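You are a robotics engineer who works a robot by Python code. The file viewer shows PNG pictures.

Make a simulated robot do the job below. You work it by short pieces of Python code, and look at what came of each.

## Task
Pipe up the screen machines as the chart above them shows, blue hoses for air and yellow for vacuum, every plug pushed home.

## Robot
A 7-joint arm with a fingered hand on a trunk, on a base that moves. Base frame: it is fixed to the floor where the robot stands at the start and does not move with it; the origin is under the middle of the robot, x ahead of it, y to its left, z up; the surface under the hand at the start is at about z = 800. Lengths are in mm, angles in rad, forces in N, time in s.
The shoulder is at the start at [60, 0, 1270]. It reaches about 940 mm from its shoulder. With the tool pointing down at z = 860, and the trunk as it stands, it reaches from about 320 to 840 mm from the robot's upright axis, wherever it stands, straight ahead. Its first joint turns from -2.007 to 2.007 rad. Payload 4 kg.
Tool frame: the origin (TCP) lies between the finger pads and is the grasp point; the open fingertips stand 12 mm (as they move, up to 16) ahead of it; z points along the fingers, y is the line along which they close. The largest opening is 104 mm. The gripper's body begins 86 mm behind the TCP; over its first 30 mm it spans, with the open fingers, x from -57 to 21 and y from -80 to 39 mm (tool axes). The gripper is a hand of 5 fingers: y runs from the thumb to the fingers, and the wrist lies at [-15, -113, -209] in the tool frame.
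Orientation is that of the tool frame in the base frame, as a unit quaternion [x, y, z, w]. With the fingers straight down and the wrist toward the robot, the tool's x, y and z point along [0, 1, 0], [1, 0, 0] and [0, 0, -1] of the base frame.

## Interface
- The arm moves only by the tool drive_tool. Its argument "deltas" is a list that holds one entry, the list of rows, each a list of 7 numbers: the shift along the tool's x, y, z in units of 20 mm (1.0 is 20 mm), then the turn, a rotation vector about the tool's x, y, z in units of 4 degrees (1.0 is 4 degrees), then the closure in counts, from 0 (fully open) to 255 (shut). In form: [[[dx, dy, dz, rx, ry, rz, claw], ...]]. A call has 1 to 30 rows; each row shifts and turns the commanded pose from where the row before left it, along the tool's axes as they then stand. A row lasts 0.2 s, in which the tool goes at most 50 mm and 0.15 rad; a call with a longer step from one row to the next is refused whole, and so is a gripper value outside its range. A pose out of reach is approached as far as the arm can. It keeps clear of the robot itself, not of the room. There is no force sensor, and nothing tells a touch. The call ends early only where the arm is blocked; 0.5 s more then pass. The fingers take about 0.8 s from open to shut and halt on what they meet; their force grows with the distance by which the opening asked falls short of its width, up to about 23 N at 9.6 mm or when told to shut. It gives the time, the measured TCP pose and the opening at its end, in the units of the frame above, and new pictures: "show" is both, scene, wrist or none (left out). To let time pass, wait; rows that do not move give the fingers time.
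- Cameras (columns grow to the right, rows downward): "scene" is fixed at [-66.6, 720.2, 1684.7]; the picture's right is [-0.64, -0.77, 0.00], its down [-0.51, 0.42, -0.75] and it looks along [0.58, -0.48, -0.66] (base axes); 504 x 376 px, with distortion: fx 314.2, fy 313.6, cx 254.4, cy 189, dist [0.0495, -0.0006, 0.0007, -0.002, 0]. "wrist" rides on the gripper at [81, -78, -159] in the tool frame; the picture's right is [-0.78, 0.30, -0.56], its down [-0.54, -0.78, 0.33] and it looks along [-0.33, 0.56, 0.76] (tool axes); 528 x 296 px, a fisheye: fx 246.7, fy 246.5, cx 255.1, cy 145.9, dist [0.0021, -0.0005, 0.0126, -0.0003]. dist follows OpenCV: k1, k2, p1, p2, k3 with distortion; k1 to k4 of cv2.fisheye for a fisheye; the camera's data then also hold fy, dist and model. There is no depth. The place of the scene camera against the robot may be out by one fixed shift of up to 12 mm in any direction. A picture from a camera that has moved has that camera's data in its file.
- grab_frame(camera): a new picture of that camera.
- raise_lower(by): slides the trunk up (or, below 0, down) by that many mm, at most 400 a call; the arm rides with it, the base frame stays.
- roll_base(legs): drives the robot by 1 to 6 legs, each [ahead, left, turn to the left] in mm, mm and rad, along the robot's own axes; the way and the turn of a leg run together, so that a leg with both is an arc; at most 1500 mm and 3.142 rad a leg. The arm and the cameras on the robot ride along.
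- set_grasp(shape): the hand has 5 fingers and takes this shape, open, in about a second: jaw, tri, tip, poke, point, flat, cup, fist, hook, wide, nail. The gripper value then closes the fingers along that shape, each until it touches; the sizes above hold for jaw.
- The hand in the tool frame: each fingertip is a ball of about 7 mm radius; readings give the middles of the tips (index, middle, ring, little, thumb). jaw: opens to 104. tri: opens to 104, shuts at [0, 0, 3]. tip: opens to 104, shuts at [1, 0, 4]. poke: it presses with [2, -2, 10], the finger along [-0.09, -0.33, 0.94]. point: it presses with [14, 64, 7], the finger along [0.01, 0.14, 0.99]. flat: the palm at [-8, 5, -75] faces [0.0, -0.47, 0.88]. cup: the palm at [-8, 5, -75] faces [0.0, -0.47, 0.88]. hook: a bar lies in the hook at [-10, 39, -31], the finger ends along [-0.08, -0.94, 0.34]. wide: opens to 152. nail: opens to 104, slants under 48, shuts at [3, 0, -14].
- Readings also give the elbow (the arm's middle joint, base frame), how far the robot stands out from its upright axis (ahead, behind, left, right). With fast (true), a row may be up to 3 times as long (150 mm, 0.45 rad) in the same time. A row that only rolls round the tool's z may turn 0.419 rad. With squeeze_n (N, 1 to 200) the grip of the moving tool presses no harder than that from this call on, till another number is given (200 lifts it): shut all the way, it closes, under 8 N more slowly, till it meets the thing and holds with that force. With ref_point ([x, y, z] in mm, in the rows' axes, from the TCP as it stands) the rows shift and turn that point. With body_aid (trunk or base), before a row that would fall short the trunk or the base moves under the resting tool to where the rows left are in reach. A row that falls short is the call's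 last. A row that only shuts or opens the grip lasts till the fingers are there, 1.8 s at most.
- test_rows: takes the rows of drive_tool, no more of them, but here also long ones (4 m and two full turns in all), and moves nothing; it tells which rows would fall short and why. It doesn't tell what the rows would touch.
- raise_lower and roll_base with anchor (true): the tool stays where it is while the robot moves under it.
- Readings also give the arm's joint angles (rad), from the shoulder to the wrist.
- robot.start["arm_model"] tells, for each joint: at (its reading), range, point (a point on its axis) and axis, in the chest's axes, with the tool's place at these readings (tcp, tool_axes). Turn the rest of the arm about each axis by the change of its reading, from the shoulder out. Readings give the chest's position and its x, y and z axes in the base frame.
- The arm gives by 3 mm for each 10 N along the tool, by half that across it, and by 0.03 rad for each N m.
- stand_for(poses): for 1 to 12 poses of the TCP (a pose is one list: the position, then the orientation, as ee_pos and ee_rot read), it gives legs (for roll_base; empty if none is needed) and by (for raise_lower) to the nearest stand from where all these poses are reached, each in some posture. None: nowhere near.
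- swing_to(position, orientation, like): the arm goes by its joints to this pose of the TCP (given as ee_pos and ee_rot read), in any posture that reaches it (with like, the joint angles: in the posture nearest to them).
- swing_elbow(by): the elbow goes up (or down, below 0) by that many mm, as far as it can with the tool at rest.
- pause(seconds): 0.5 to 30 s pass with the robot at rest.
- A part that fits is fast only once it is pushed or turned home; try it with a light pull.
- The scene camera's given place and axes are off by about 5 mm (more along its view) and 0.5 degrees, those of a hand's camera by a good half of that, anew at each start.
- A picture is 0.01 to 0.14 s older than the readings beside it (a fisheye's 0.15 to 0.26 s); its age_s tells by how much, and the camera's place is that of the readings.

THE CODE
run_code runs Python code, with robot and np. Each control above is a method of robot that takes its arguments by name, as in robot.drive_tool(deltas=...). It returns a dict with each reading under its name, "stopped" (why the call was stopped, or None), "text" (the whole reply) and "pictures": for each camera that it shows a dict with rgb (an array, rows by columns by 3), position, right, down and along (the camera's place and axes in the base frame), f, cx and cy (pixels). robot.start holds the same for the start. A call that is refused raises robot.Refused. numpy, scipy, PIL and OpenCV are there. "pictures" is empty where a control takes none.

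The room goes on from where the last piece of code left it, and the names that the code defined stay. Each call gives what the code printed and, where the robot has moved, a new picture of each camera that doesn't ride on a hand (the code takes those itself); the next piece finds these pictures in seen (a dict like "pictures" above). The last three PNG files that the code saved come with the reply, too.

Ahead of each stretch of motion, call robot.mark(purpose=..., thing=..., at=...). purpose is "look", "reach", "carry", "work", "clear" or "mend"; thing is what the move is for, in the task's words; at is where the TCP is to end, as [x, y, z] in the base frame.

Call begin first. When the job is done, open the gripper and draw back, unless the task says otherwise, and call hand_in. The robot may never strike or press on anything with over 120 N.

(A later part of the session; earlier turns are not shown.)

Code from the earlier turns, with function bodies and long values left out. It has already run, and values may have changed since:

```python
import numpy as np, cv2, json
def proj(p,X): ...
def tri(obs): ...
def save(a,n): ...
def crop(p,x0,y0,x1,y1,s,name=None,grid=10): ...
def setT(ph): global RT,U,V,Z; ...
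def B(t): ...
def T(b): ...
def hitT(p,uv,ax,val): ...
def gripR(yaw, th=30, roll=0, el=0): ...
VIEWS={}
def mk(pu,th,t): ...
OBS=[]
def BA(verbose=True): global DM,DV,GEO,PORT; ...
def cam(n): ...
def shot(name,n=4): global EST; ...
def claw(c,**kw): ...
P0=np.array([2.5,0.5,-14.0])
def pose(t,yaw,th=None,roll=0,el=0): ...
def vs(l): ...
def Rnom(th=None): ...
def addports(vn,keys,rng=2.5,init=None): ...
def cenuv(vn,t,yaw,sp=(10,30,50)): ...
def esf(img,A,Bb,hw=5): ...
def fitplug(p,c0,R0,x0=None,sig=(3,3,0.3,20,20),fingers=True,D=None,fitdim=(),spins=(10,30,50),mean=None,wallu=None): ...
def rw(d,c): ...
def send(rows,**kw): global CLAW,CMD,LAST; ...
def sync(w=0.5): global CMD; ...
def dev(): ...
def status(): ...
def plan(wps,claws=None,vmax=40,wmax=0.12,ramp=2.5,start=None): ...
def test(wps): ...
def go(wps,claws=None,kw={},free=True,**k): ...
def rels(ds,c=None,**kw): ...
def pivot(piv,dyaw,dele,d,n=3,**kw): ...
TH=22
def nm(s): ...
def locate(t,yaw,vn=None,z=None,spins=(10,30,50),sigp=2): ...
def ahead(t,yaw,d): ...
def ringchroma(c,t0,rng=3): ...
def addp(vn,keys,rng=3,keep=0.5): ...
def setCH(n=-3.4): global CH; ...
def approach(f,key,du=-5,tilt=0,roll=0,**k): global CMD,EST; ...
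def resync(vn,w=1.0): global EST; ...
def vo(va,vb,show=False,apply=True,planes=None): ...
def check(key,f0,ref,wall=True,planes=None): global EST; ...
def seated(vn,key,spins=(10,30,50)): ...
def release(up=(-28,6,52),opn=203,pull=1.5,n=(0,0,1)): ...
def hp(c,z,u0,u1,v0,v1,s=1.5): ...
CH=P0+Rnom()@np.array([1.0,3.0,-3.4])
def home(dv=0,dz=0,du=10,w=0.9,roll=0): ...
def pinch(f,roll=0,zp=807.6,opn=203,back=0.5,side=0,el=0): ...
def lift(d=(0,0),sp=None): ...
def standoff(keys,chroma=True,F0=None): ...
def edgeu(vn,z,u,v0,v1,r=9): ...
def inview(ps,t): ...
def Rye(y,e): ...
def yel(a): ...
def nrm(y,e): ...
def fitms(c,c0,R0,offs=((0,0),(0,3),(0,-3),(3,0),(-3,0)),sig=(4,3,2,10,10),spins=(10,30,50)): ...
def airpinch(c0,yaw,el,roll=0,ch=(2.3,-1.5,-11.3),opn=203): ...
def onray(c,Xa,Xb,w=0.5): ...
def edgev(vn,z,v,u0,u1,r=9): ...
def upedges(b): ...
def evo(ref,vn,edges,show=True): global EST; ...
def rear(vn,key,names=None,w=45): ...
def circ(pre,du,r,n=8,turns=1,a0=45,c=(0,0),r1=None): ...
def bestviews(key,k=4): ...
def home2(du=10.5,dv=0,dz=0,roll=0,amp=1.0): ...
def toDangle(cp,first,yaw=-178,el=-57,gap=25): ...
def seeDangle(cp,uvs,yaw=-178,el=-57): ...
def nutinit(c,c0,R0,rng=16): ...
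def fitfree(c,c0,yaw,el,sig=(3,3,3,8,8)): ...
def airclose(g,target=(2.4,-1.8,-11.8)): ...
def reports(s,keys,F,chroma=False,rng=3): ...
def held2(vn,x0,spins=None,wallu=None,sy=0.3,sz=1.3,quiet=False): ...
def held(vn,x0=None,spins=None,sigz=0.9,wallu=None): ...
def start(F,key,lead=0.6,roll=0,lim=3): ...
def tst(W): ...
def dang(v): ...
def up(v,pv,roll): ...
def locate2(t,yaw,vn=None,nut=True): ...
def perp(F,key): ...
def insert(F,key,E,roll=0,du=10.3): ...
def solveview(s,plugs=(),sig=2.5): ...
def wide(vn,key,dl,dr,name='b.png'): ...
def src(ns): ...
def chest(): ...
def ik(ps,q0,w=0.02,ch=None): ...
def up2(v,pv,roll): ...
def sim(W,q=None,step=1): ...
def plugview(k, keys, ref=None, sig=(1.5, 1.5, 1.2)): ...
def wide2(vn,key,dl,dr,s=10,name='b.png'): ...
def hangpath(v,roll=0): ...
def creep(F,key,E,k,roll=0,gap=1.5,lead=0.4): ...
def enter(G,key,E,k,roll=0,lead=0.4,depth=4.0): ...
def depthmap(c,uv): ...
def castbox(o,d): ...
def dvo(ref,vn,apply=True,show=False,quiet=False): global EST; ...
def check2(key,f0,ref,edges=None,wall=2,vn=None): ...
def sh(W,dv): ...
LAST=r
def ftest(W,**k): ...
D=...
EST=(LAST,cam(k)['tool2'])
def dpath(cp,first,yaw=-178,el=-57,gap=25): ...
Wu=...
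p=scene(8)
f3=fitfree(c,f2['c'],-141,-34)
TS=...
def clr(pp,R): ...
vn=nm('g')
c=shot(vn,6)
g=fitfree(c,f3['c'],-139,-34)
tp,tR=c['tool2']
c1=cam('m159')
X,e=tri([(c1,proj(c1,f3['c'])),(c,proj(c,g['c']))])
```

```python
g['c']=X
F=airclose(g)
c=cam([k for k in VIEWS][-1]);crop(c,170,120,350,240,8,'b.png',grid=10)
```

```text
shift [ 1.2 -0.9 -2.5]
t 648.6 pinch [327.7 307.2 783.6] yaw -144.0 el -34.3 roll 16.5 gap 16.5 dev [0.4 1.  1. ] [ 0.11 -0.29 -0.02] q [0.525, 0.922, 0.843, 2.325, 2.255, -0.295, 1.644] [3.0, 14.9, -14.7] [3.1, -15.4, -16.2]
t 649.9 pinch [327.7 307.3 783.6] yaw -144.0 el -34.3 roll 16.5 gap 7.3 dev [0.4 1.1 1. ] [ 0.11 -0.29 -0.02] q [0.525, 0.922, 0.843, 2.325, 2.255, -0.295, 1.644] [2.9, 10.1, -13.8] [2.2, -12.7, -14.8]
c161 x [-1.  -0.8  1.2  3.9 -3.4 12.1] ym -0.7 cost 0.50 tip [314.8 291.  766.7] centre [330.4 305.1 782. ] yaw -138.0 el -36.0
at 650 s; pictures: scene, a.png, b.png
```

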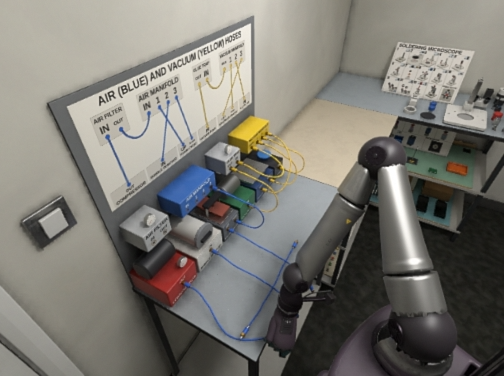

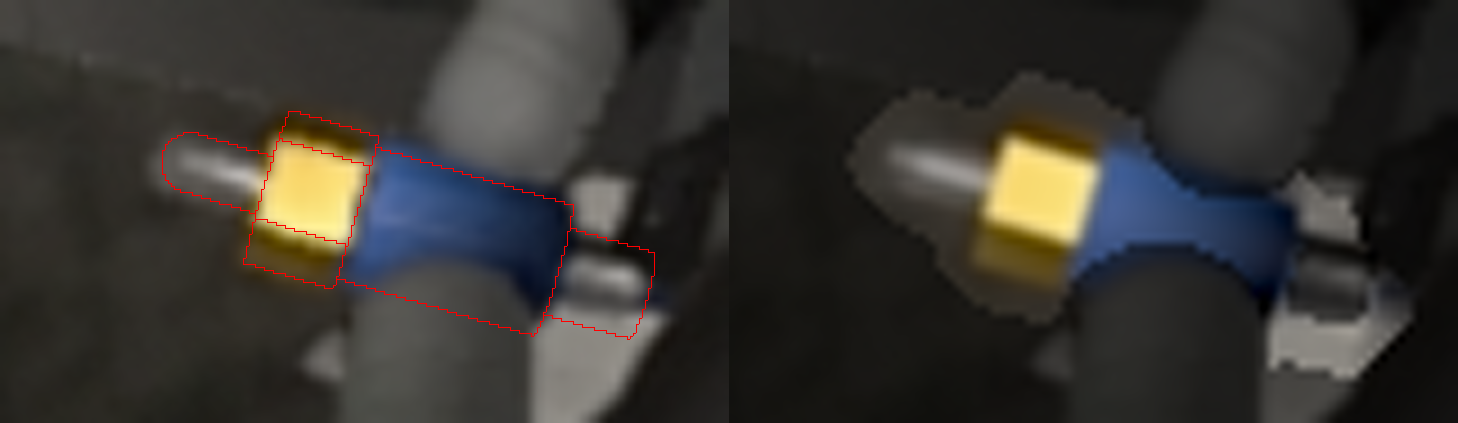

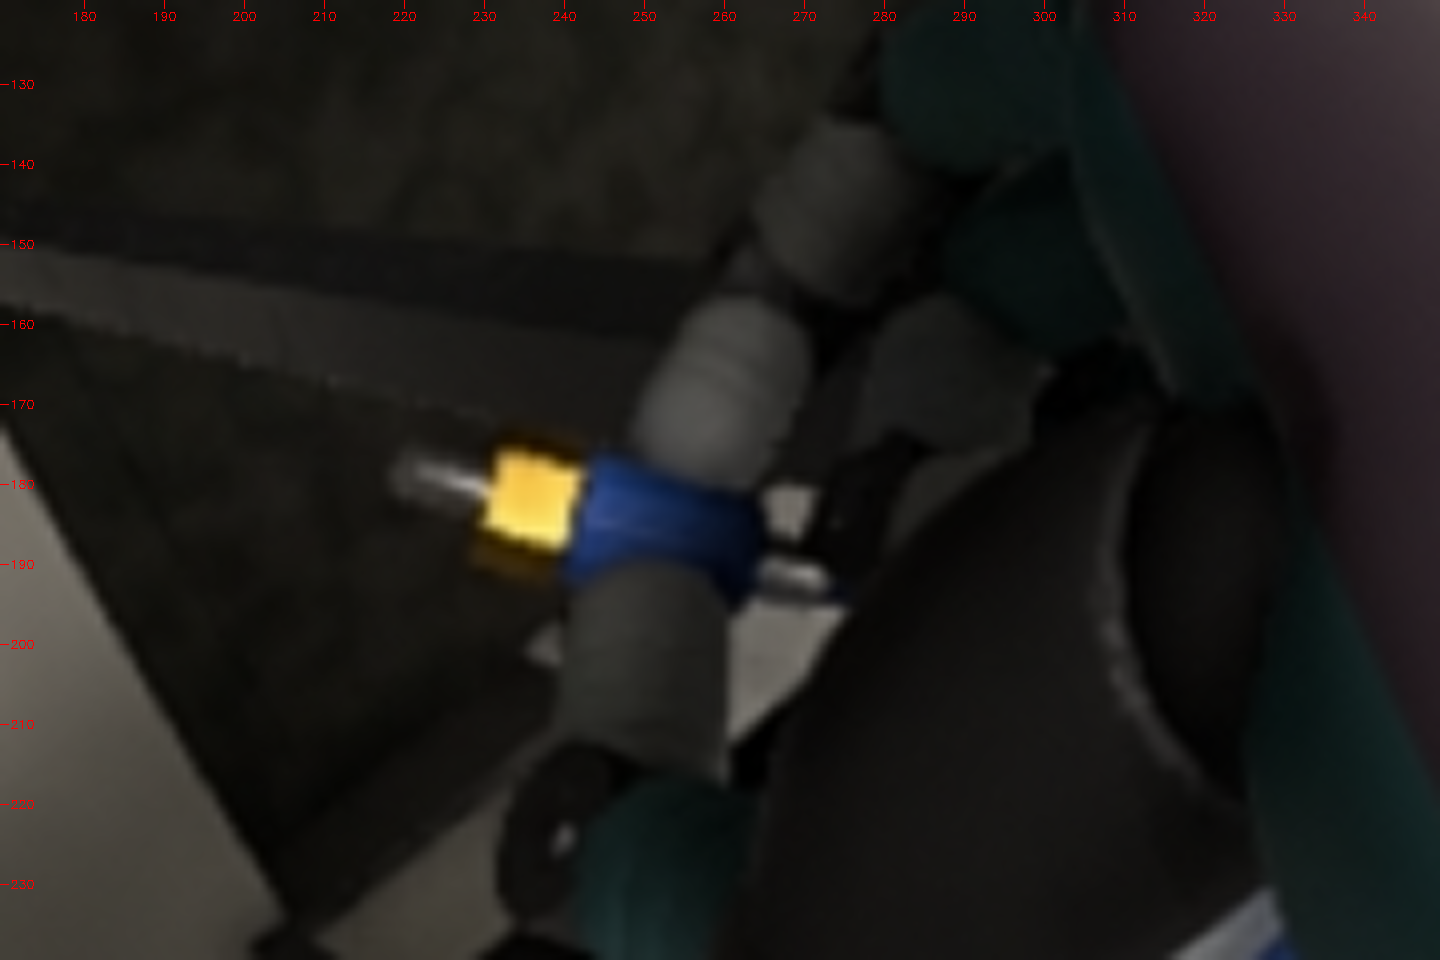

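```python
claw(255,squeeze_n=20)
vn=nm('c');shot(vn);F=held(vn,F['x']);save(F['img'],'a.png')
sync(1.0)
Wv=[pose([336,310,830],-141,el=-28,roll=14),pose([400,312,925],-115,el=-12,roll=4)]+Wu[2:]
print(ftest(Wv,vmax=28,wmax=0.11,ramp=3))
ps,cs=plan(Wv,vmax=28,wmax=0.11,ramp=3);print(len(ps))
```

```text
t 650.8 pinch [327.6 307.4 783.7] yaw -144.0 el -34.3 roll 16.5 gap 5.6 dev [0.3 1.1 1.1] [ 0.11 -0.29 -0.02] q [0.524, 0.922, 0.843, 2.325, 2.255, -0.295, 1.644] [4.8, 8.8, -14.5] [3.3, -10.8, -16.4]
c162 x [-1.3 -0.5  0.8  1.4 -9.1 21.8] ym -1.0 cost 0.47 tip [316.6 292.1 764.5] centre [330.9 305.  782. ] yaw -137.9 el -42.2
ok
29
at 651 s; pictures: scene, a.png
```

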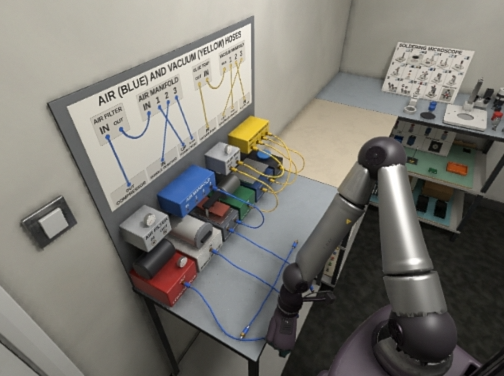

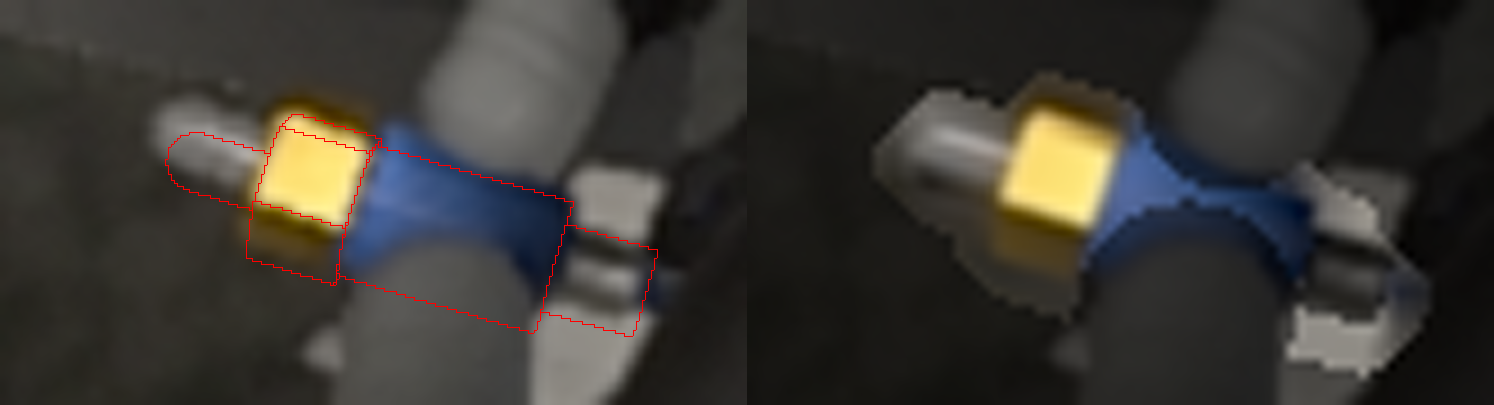

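```python
best=None
for x0 in (np.r_[-1,-.8,2,2,3,10],np.r_[-1,-1,2.5,1,8,5],np.r_[-1,-1,1.5,-2,0,10]):
    f=held(vn,x0,sigz=1.5)
    if best is None or f['cost']<best['cost']: best=f
F=best;save(F['img'],'a.png')
```

```text
c162 x [-0.3 -0.5  3.1  2.3  1.1  9.7] ym -1.0 cost 0.46 tip [311.6 290.9 769.3] centre [328.8 304.5 783.2] yaw -141.8 el -32.4
c162 x [-0.4 -0.6  3.4  0.6  1.   5.2] ym -1.0 cost 0.52 tip [311.1 291.7 769.3] centre [328.7 304.5 783.5] yaw -143.7 el -33.2
c162 x [-0.2 -0.8  2.2  2.3  2.4  9.9] ym -1.0 cost 0.48 tip [311.6 291.1 768.9] centre [329.2 304.7 782.4] yaw -142.3 el -31.3
at 651 s; pictures: a.png
```

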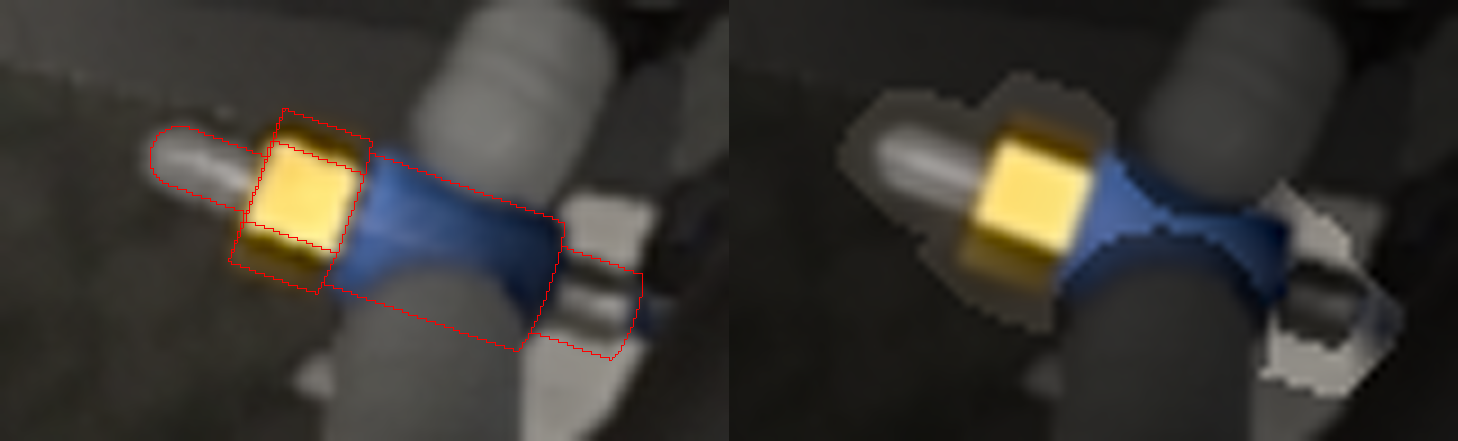

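```python
mk('carry','blue hose plug to air filter IN',[630,340,1018])
go(Wv,[255]*len(Wv),kw=dict(squeeze_n=20),vmax=28,wmax=0.11,ramp=3)
print(LAST['finger_gap'])
s=nm('s');p=shot(s);crop(p,0,0,528,296,3,'b.png',grid=20)
for k in ['FIN','FOUT','MIN','M1','M2','M3','COMP','BUB']: print(k,proj(cam(s),PORT[k]).round(1))
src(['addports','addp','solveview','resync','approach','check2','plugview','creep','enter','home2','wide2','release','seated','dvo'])
```

```text
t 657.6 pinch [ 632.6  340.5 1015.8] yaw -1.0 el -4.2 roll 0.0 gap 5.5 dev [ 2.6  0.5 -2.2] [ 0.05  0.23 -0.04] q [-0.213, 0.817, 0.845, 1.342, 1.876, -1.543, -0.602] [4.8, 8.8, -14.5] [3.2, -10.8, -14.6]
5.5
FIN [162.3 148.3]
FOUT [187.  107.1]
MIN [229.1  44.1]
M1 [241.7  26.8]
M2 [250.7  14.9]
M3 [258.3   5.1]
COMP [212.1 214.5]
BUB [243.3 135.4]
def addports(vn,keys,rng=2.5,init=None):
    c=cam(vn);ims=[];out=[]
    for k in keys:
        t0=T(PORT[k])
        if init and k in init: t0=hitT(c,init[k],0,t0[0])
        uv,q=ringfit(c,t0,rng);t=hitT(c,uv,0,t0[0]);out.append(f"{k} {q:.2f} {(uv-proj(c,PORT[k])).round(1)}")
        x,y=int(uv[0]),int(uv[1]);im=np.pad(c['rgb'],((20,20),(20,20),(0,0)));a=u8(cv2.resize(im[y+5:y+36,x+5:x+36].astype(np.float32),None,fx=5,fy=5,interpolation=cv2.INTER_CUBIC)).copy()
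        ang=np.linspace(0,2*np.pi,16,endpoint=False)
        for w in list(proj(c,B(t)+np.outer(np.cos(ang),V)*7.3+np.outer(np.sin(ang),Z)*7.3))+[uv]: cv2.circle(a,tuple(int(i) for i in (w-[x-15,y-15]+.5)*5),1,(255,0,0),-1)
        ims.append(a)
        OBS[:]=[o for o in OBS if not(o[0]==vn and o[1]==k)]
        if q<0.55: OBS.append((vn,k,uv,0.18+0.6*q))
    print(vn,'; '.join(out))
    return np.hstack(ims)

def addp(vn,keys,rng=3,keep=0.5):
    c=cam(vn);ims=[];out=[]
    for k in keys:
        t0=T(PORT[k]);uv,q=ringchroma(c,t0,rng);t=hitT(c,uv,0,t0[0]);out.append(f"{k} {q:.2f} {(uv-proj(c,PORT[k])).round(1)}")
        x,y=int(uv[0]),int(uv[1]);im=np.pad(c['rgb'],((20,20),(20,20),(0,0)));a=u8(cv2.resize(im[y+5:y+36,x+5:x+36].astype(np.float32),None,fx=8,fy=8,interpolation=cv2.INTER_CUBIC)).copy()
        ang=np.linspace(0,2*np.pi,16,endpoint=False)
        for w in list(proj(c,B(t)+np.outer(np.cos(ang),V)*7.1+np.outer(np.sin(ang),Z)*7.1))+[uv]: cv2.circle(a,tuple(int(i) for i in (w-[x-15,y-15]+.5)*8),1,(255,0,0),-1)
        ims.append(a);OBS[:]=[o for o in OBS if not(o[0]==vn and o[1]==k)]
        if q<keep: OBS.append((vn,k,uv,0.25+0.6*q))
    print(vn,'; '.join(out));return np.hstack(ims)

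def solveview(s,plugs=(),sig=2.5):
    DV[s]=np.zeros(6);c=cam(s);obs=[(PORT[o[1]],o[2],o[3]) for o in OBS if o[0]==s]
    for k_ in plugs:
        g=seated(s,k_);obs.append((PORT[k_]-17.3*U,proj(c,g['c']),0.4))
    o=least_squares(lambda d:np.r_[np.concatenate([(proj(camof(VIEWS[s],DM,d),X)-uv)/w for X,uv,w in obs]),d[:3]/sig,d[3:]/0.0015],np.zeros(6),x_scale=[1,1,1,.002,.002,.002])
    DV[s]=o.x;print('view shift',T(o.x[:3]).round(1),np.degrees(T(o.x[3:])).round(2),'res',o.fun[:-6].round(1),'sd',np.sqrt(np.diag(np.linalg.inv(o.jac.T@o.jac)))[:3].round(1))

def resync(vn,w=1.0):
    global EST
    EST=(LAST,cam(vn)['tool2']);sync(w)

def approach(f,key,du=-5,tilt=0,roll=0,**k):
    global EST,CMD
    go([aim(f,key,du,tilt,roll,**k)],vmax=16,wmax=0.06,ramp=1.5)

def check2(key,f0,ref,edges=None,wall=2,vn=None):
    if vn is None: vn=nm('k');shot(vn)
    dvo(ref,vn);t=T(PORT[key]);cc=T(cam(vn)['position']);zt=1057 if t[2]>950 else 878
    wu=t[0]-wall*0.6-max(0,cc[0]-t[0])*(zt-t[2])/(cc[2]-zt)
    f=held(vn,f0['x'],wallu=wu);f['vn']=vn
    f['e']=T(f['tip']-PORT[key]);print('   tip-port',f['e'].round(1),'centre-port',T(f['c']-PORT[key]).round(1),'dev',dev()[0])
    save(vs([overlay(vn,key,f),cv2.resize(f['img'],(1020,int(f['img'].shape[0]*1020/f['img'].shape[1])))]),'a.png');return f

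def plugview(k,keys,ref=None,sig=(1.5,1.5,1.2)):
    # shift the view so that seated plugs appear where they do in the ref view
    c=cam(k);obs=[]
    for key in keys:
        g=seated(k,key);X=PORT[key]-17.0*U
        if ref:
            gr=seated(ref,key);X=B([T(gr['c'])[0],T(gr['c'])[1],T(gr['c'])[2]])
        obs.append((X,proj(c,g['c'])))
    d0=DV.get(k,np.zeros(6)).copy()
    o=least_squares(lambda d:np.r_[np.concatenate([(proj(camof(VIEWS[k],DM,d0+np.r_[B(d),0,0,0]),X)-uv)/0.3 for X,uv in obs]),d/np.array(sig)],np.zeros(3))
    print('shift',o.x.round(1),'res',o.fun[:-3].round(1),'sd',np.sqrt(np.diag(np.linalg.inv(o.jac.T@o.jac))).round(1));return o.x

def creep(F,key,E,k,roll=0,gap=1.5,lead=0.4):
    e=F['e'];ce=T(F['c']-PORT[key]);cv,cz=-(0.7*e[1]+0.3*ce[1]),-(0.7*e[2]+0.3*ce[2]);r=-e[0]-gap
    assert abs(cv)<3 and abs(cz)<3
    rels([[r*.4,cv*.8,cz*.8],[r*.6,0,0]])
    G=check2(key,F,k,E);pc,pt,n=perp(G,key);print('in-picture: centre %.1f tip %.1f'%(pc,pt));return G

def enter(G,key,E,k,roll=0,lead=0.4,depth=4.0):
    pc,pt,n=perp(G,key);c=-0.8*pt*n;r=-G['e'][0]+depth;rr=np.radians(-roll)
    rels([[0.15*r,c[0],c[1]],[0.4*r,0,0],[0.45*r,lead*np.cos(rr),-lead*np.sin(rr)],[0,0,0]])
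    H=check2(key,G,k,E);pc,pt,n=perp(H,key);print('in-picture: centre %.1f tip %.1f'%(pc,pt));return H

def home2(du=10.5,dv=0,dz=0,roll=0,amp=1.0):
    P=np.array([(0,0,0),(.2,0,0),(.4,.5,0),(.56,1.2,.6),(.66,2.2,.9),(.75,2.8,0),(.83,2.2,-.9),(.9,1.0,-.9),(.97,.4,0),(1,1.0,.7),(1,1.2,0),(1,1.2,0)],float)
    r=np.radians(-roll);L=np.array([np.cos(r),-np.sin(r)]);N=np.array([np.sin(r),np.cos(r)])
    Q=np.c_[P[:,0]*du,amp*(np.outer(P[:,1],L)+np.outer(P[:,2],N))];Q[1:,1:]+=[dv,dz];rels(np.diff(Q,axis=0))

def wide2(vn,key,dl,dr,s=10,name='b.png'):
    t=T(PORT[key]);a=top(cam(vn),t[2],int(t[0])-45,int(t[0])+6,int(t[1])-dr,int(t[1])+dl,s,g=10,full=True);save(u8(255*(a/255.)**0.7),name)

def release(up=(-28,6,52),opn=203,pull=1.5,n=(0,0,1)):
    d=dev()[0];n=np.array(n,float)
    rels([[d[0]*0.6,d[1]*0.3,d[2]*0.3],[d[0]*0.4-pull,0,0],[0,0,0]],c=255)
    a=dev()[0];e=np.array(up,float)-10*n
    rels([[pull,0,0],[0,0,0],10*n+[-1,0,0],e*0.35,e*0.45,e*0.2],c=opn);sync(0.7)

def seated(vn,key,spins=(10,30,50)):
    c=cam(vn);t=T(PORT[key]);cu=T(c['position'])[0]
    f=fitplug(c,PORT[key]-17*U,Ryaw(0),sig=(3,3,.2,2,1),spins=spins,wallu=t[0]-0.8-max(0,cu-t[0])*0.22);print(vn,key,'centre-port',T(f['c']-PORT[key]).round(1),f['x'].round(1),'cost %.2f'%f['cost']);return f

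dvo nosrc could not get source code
at 658 s; pictures: scene, b.png
```

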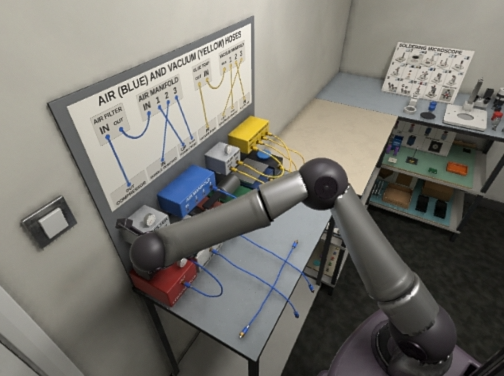

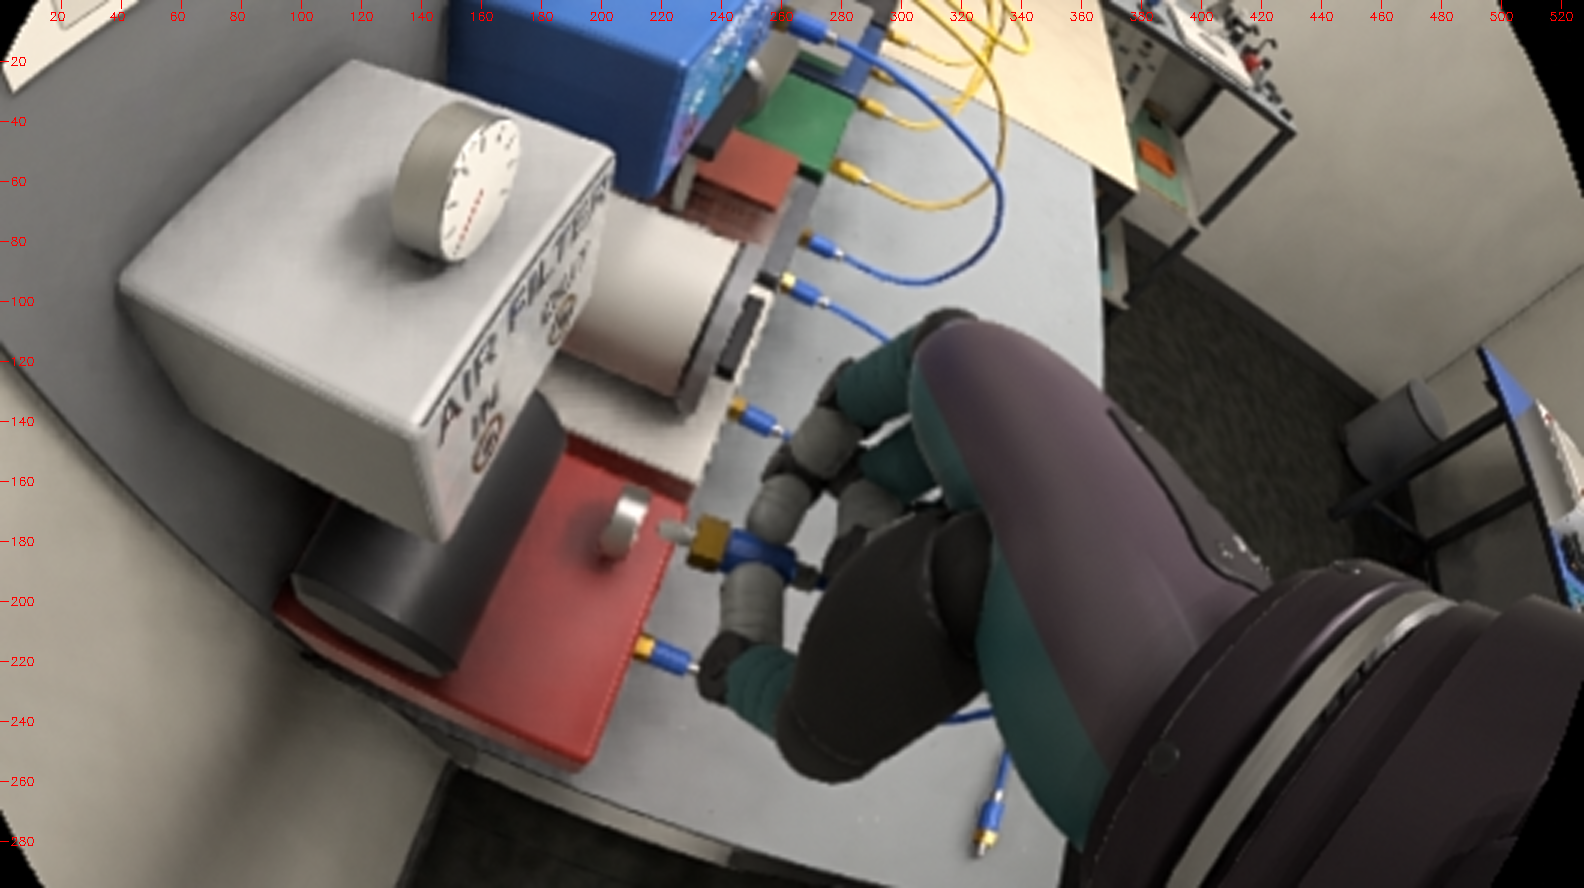

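```python
k_=addports(s,['FIN','FOUT'],rng=3)
print([(o[0],o[1],np.round(o[2],1)) for o in OBS if o[1] in('FIN','FOUT')])
solveview(s,['COMP','BUB','UP','DOWN','M3'])
F2=held(s,np.r_[F['x'][:5],F['x'][5]],spins=(10,30,50));save(vs([F2['img'],k_]),'a.png');resync(s)
print(T(PORT['FIN']),T(PORT['FOUT']))
for kk in ['COMP','BUB','UP','DOWN']: g_=seated(s,kk)
```

```text
s163 FIN 0.31 [-0. -1.]; FOUT 0.35 [ 0.  -0.8]
[('l2', 'FIN', array([33.5, 19.9])), ('l2', 'FOUT', array([45.8, 19.8])), ('l3', 'FIN', array([107.9,   9.5])), ('l3', 'FOUT', array([131. ,  11.1])), ('l4', 'FIN', array([236. ,   4.1])), ('l4', 'FOUT', array([280.5,  13.5])), ('n9', 'FIN', array([166.3, 115.3])), ('n9', 'FOUT', array([198.2, 102.2])), ('n8', 'FIN', array([157.3, 117.8])), ('n8', 'FOUT', array([183.9, 112.9])), ('n143', 'FIN', array([ 79.3, 118. ])), ('n143', 'FOUT', array([110.7, 103.4])), ('s157', 'FIN', array([158.3, 148.2])), ('s157', 'FOUT', array([182.9, 107.3])), ('s163', 'FIN', array([162.3, 147.4])), ('s163', 'FOUT', array([187. , 106.3]))]
s163 COMP centre-port [-15.8   0.5   0. ] [ 1.2  0.5  0.  -0.9 -0.3 24.3] cost 0.19
s163 BUB centre-port [-16.5   1.8   0. ] [ 0.5  1.8  0.  -3.7  0.3 38.2] cost 0.21
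s163 UP centre-port [-15.8   0.3   0. ] [ 1.2  0.3  0.  -0.8  0.2 15.9] cost 0.28
s163 DOWN centre-port [-16.4   0.5  -0. ] [ 0.6  0.5 -0.  -0.6 -0.  36.6] cost 0.28
s163 M3 centre-port [-16.9  -0.8   0.1] [ 0.1 -0.8  0.1 -0.8  0.  25.3] cost 0.38
view shift [-0.5  0.5  0. ] [-0.09  0.1   0.01] res [-0.7  0.4 -0.7  0.4  1.6 -0.6  0.8 -2.   0.8  0.4  0.2 -0.  -0.4  0.8] sd [0.3 0.3 0.6]
s163 x [-0.2 -1.2  1.8  3.7  2.6  7. ] ym -1.0 cost 0.39 tip [ 658.3  344.1 1013.4] centre [ 632.3  342.9 1014.2] yaw 2.6 el -1.7
[ 706.33994545  342.73577828 1014.21421493] [ 706.33994545  298.76420944 1014.21421493]
s163 COMP centre-port [-16.5   0.7   0. ] [ 0.5  0.7  0.  -0.8 -0.  24. ] cost 0.19
s163 BUB centre-port [-17.3   1.8   0. ] [-0.3  1.8  0.  -3.5  0.3 38.6] cost 0.21
s163 UP centre-port [-16.5   0.1  -0. ] [ 0.5  0.1 -0.  -0.7  0.2 15.7] cost 0.29
s163 DOWN centre-port [-16.9   0.    0. ] [ 0.1  0.   0.  -0.4  0.1 34.6] cost 0.27
at 658 s; pictures: a.png
```

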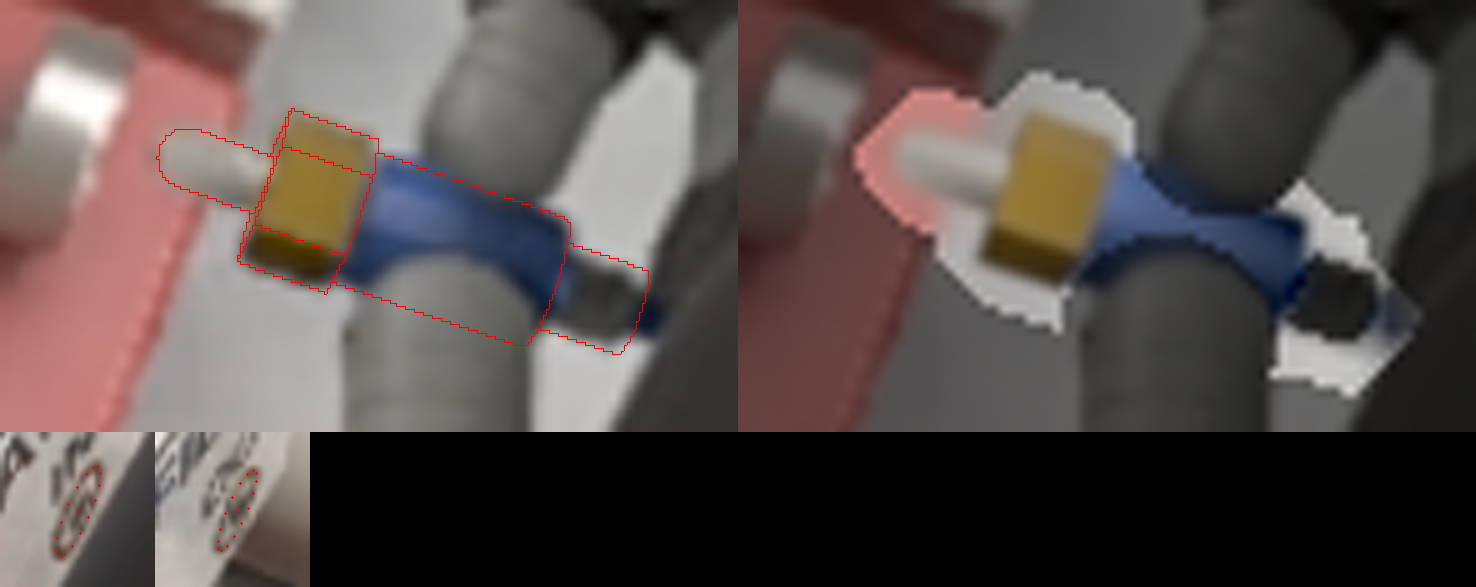

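```python
key='FIN';roll=0
mk('work','blue hose plug into air filter IN',T(PORT[key])-[17,0,0])
approach(F2,key,du=-6,tilt=0,roll=roll)
F3=check2(key,F2,s);k=F3['vn'];pc,pt,n=perp(F3,key);print(pc,pt,n)
crop(VIEWS[k],0,0,528,296,3,'b.png',grid=20)
```

```text
t 658.9 pinch [ 672.   340.3 1015.9] yaw -3.5 el -2.7 roll -0.0 gap 5.5 dev [-1.5 -0.7  0. ] [0.13 0.08 0.2 ] q [-0.278, 0.908, 0.805, 1.159, 1.838, -1.573, -0.639] [4.8, 8.8, -14.5] [3.2, -10.8, -14.6]
dvo s163 k164 d [-4.   0.1 -0.5] [-0.03  0.1  -0.03] sd [0.22 0.17 0.22] rms 0.40
k164 x [-0.3 -1.3  1.6  3.5  1.9  7.5] ym -1.0 cost 0.32 tip [ 694.2  342.7 1013.3] centre [ 668.2  342.7 1013.7] yaw -0.0 el -0.9
   tip-port [-12.2  -0.   -0.9] centre-port [-38.2  -0.   -0.5] dev [-5.6  0.2 -0.4]
0.190903807476179 0.3504715643702101 [ 0.90997029 -0.41467345]
at 659 s; pictures: scene, a.png, b.png
```

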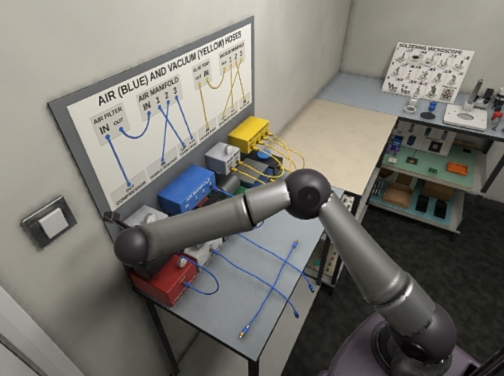

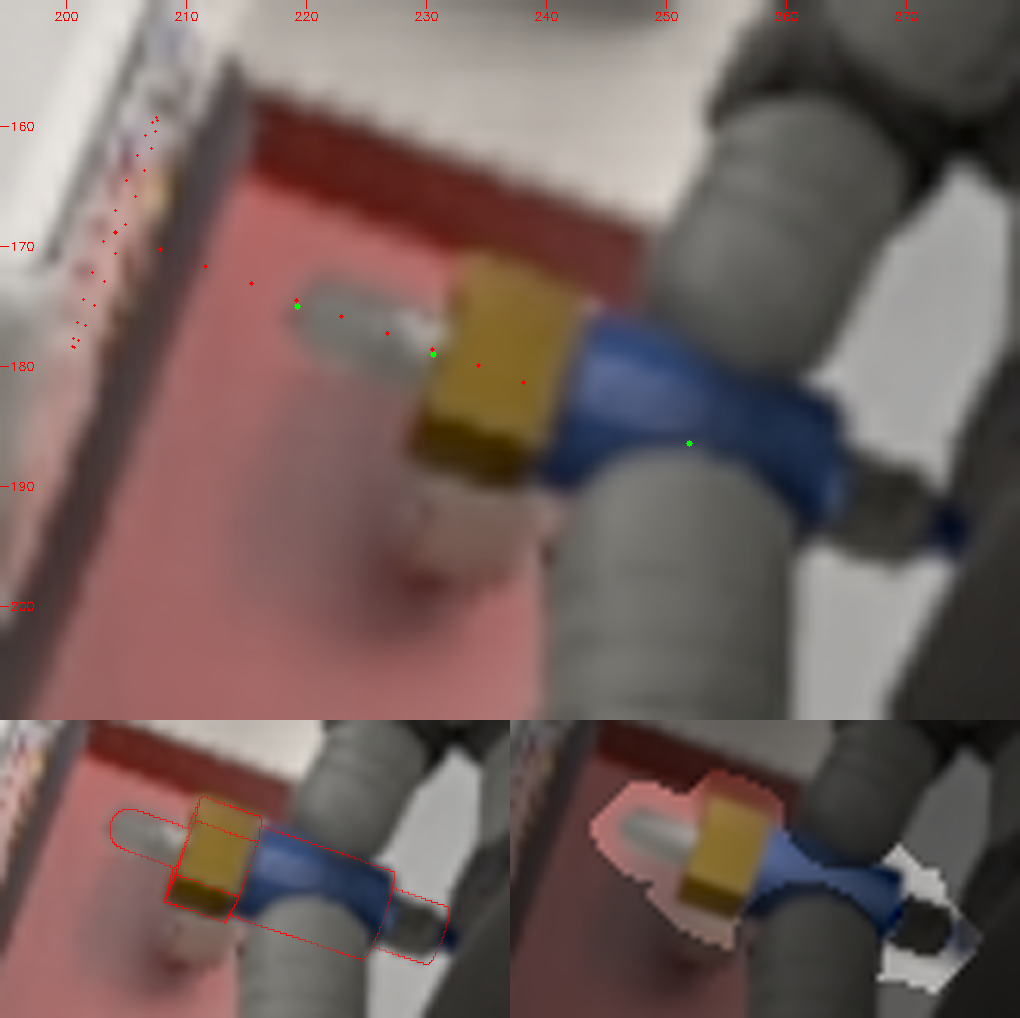

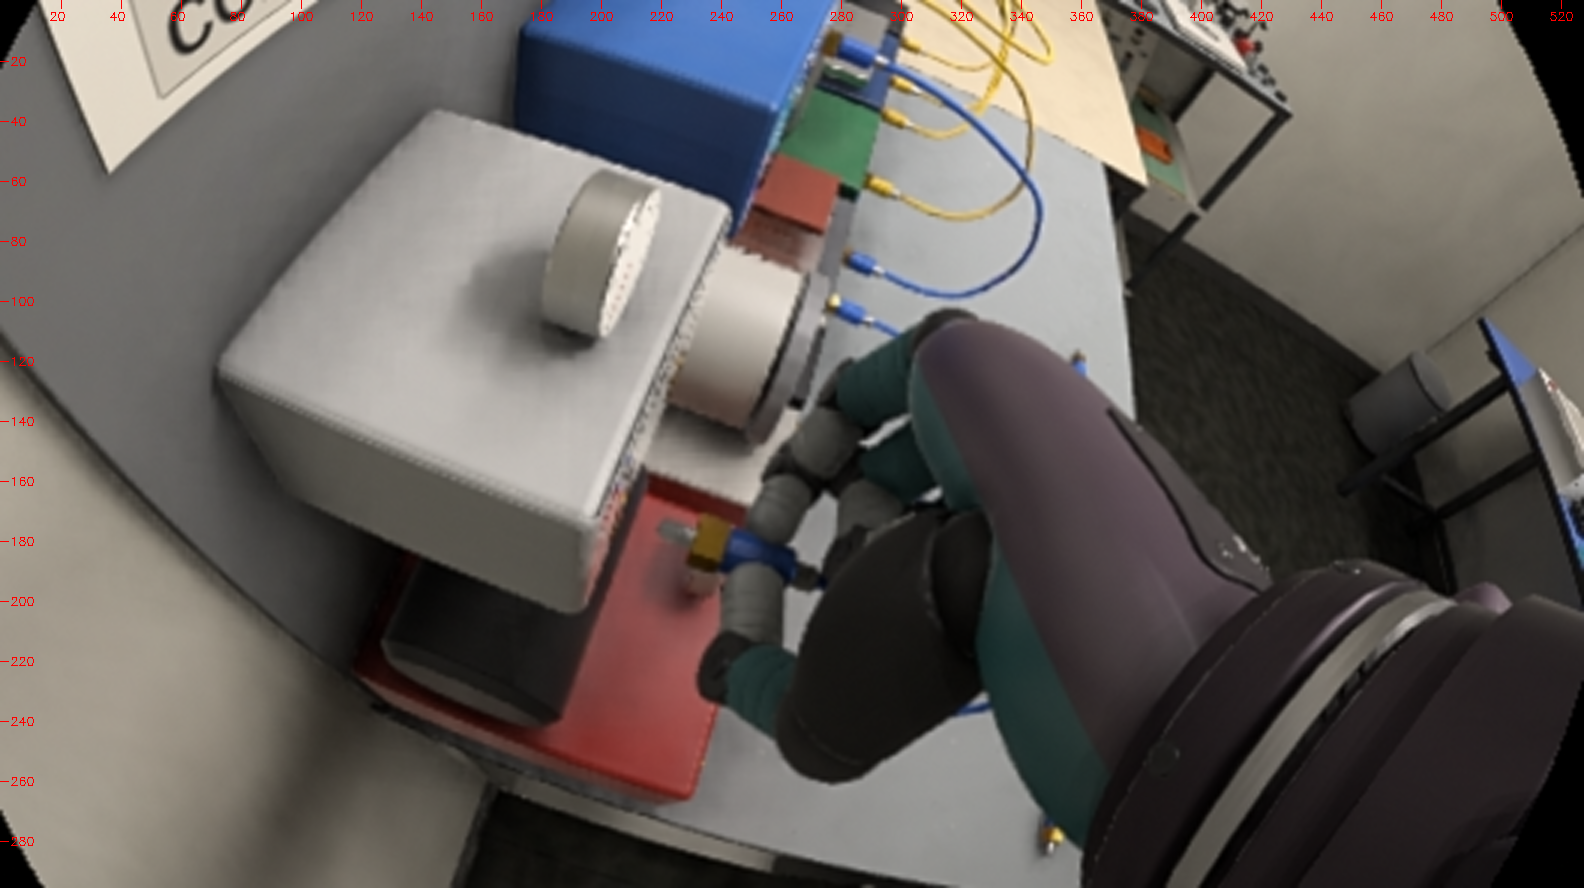

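```python
d=plugview(k,['M3','UP','DOWN'],s)
```

```text
k164 M3 centre-port [-19.4  -0.6   0.1] [-2.4 -0.6  0.1 -0.1  0.7 30.8] cost 0.55
s163 M3 centre-port [-17.2  -1.3  -0. ] [-0.2 -1.3 -0.  -1.  -0.3 25.5] cost 0.39
k164 UP centre-port [-18.7   0.4  -0. ] [-1.7  0.4 -0.  -1.5  0.3 59.1] cost 0.30
s163 UP centre-port [-16.5   0.1  -0. ] [ 0.5  0.1 -0.  -0.7  0.2 15.7] cost 0.29
k164 DOWN centre-port [-18.8   0.1   0. ] [-1.8  0.1  0.  -1.8  0.3 23.8] cost 0.33
s163 DOWN centre-port [-16.9   0.    0. ] [ 0.1  0.   0.  -0.4  0.1 34.6] cost 0.27
shift [ 2.  -0.1  0.1] res [-0.2 -0.3 -0.2 -0.2  0.1  0.3] sd [0.3 0.9 0.7]
at 659 s; pictures: none, as the robot has not moved
```

```python
def ushift(F3,k,d):
    global EST
    DV[k][:3]+=B([d[0],0,0]);EST=(LAST,cam(k)['tool2']);F3['e'][0]+=d[0];F3['c']=F3['c']+U*d[0];F3['tip']=F3['tip']+U*d[0]
ushift(F3,k,d)
G=creep(F3,key,None,k,roll,gap=2.0)
```

```text
t 659.8 pinch [ 680.2  341.3 1017. ] yaw -3.4 el -2.6 roll -0.1 gap 5.2 dev [-1.   0.4  0.5] [ 0.05 -0.05  0.25] q [-0.29, 0.927, 0.798, 1.115, 1.829, -1.576, -0.663] [4.8, 8.8, -14.5] [2.3, -11.4, -14.9]
dvo k164 k165 d [ 2.3 -0.1  0.2] [ 0.02 -0.06 -0.21] sd [0.16 0.07 0.13] rms 0.19
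k165 x [-0.5 -1.1  1.6  2.9  1.3  7.3] ym -0.7 cost 0.34 tip [ 706.8  342.6 1014.4] centre [ 680.9  342.9 1015.1] yaw -0.7 el -1.4
   tip-port [ 0.5 -0.1  0.2] centre-port [-25.5   0.2   0.8] dev [-0.9  0.3  0.3]
in-picture: centre -0.2 tip -0.2
at 660 s; pictures: scene, a.png
```

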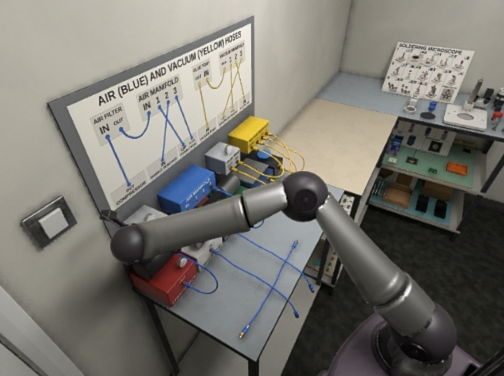

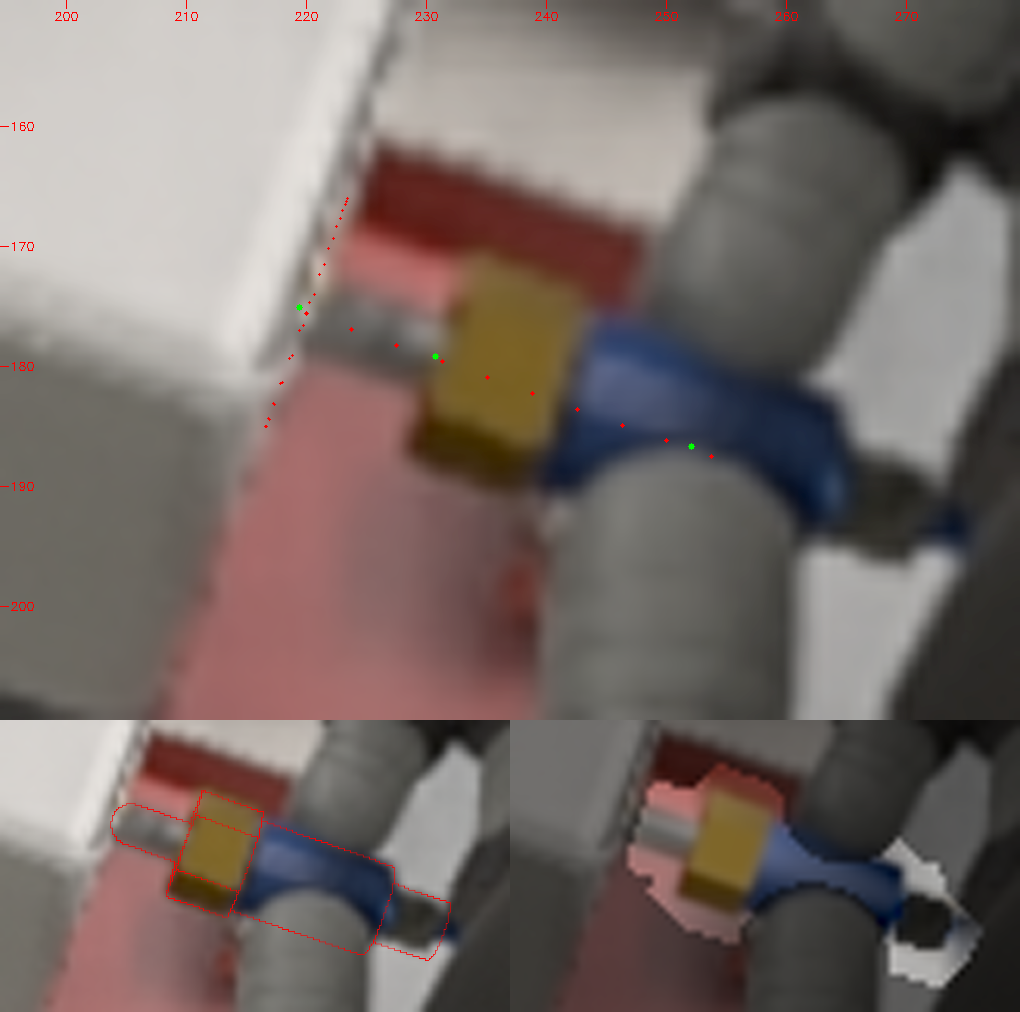

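```python
G=enter(G,key,None,k,roll,lead=0.5,depth=3.5)
```

```text
t 660.7 pinch [ 682.7  339.9 1017.9] yaw -3.5 el -2.6 roll -0.1 gap 5.1 dev [-1.5 -1.6  1.5] [ 0.06 -0.05  0.14] q [-0.293, 0.93, 0.798, 1.107, 1.827, -1.576, -0.667] [4.8, 8.8, -14.5] [2.3, -11.4, -14.9]
dvo k164 k166 d [ 2.3 -0.7 -1. ] [-0.05 -0.12 -0.12] sd [0.16 0.07 0.15] rms 0.20
k166 x [-1.1 -0.7  2.4  3.1 -0.8  6.2] ym -0.7 cost 0.35 tip [ 707.8  342.7 1014.6] centre [ 681.8  342.9 1016.1] yaw -0.5 el -3.3
   tip-port [ 1.4 -0.1  0.3] centre-port [-24.5   0.2   1.9] dev [-2.4 -0.9  0.7]
in-picture: centre -0.6 tip -0.2
at 661 s; pictures: scene, a.png
```

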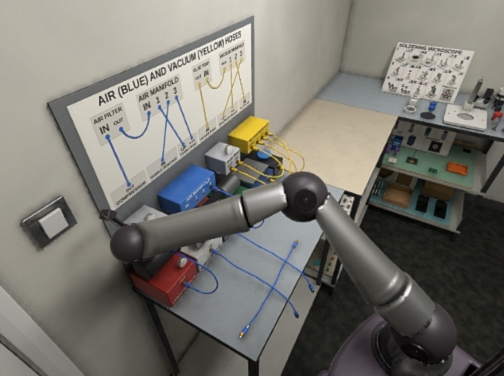

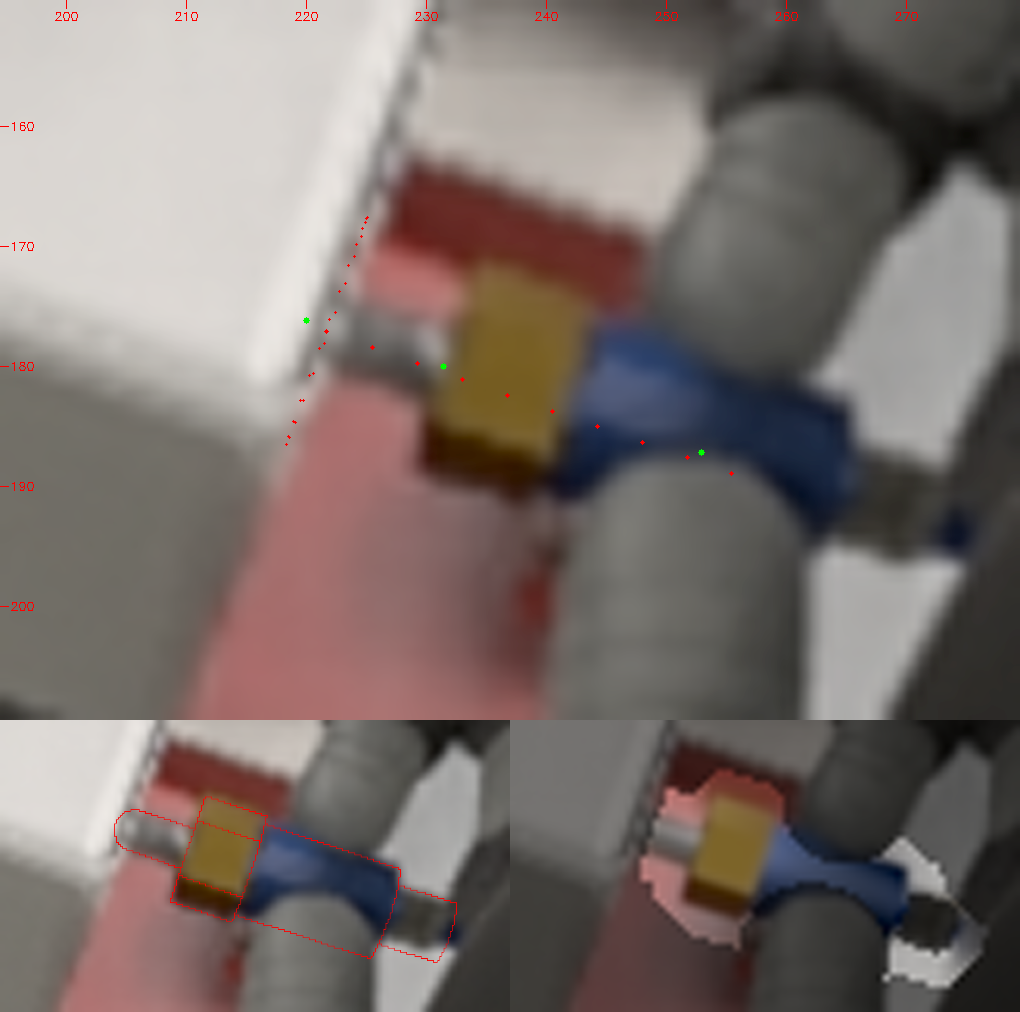

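```python
rels([[0.6,0.3,-0.7],[1.2,0.3,-0.3],[1.2,0.4,0],[0,0,0]])
H=check2(key,G,k);pc,pt,n=perp(H,key);print(pc,pt)
```

```text
t 661.6 pinch [ 684.9  340.6 1016.1] yaw -3.6 el -2.6 roll -0.0 gap 5.2 dev [-2.3 -1.8  0.7] [ 0.09 -0.04  0.01] q [-0.298, 0.939, 0.794, 1.093, 1.826, -1.578, -0.67] [4.8, 8.8, -14.5] [2.1, -10.9, -16.2]
dvo k164 k167 d [ 1.4 -0.2 -0.5] [-0.04 -0.1  -0.16] sd [0.16 0.07 0.13] rms 0.20
k167 x [-1.6 -1.1  1.6  2.5  1.8  5.3] ym -1.0 cost 0.35 tip [ 709.2  342.3 1013.9] centre [ 683.2  342.8 1014.2] yaw -1.2 el -0.8
   tip-port [ 2.8 -0.4 -0.4] centre-port [-23.2   0.1  -0. ] dev [-3.4 -1.6  0.5]
0.08869708349316388 -0.2527139503283876
at 662 s; pictures: scene, a.png
```

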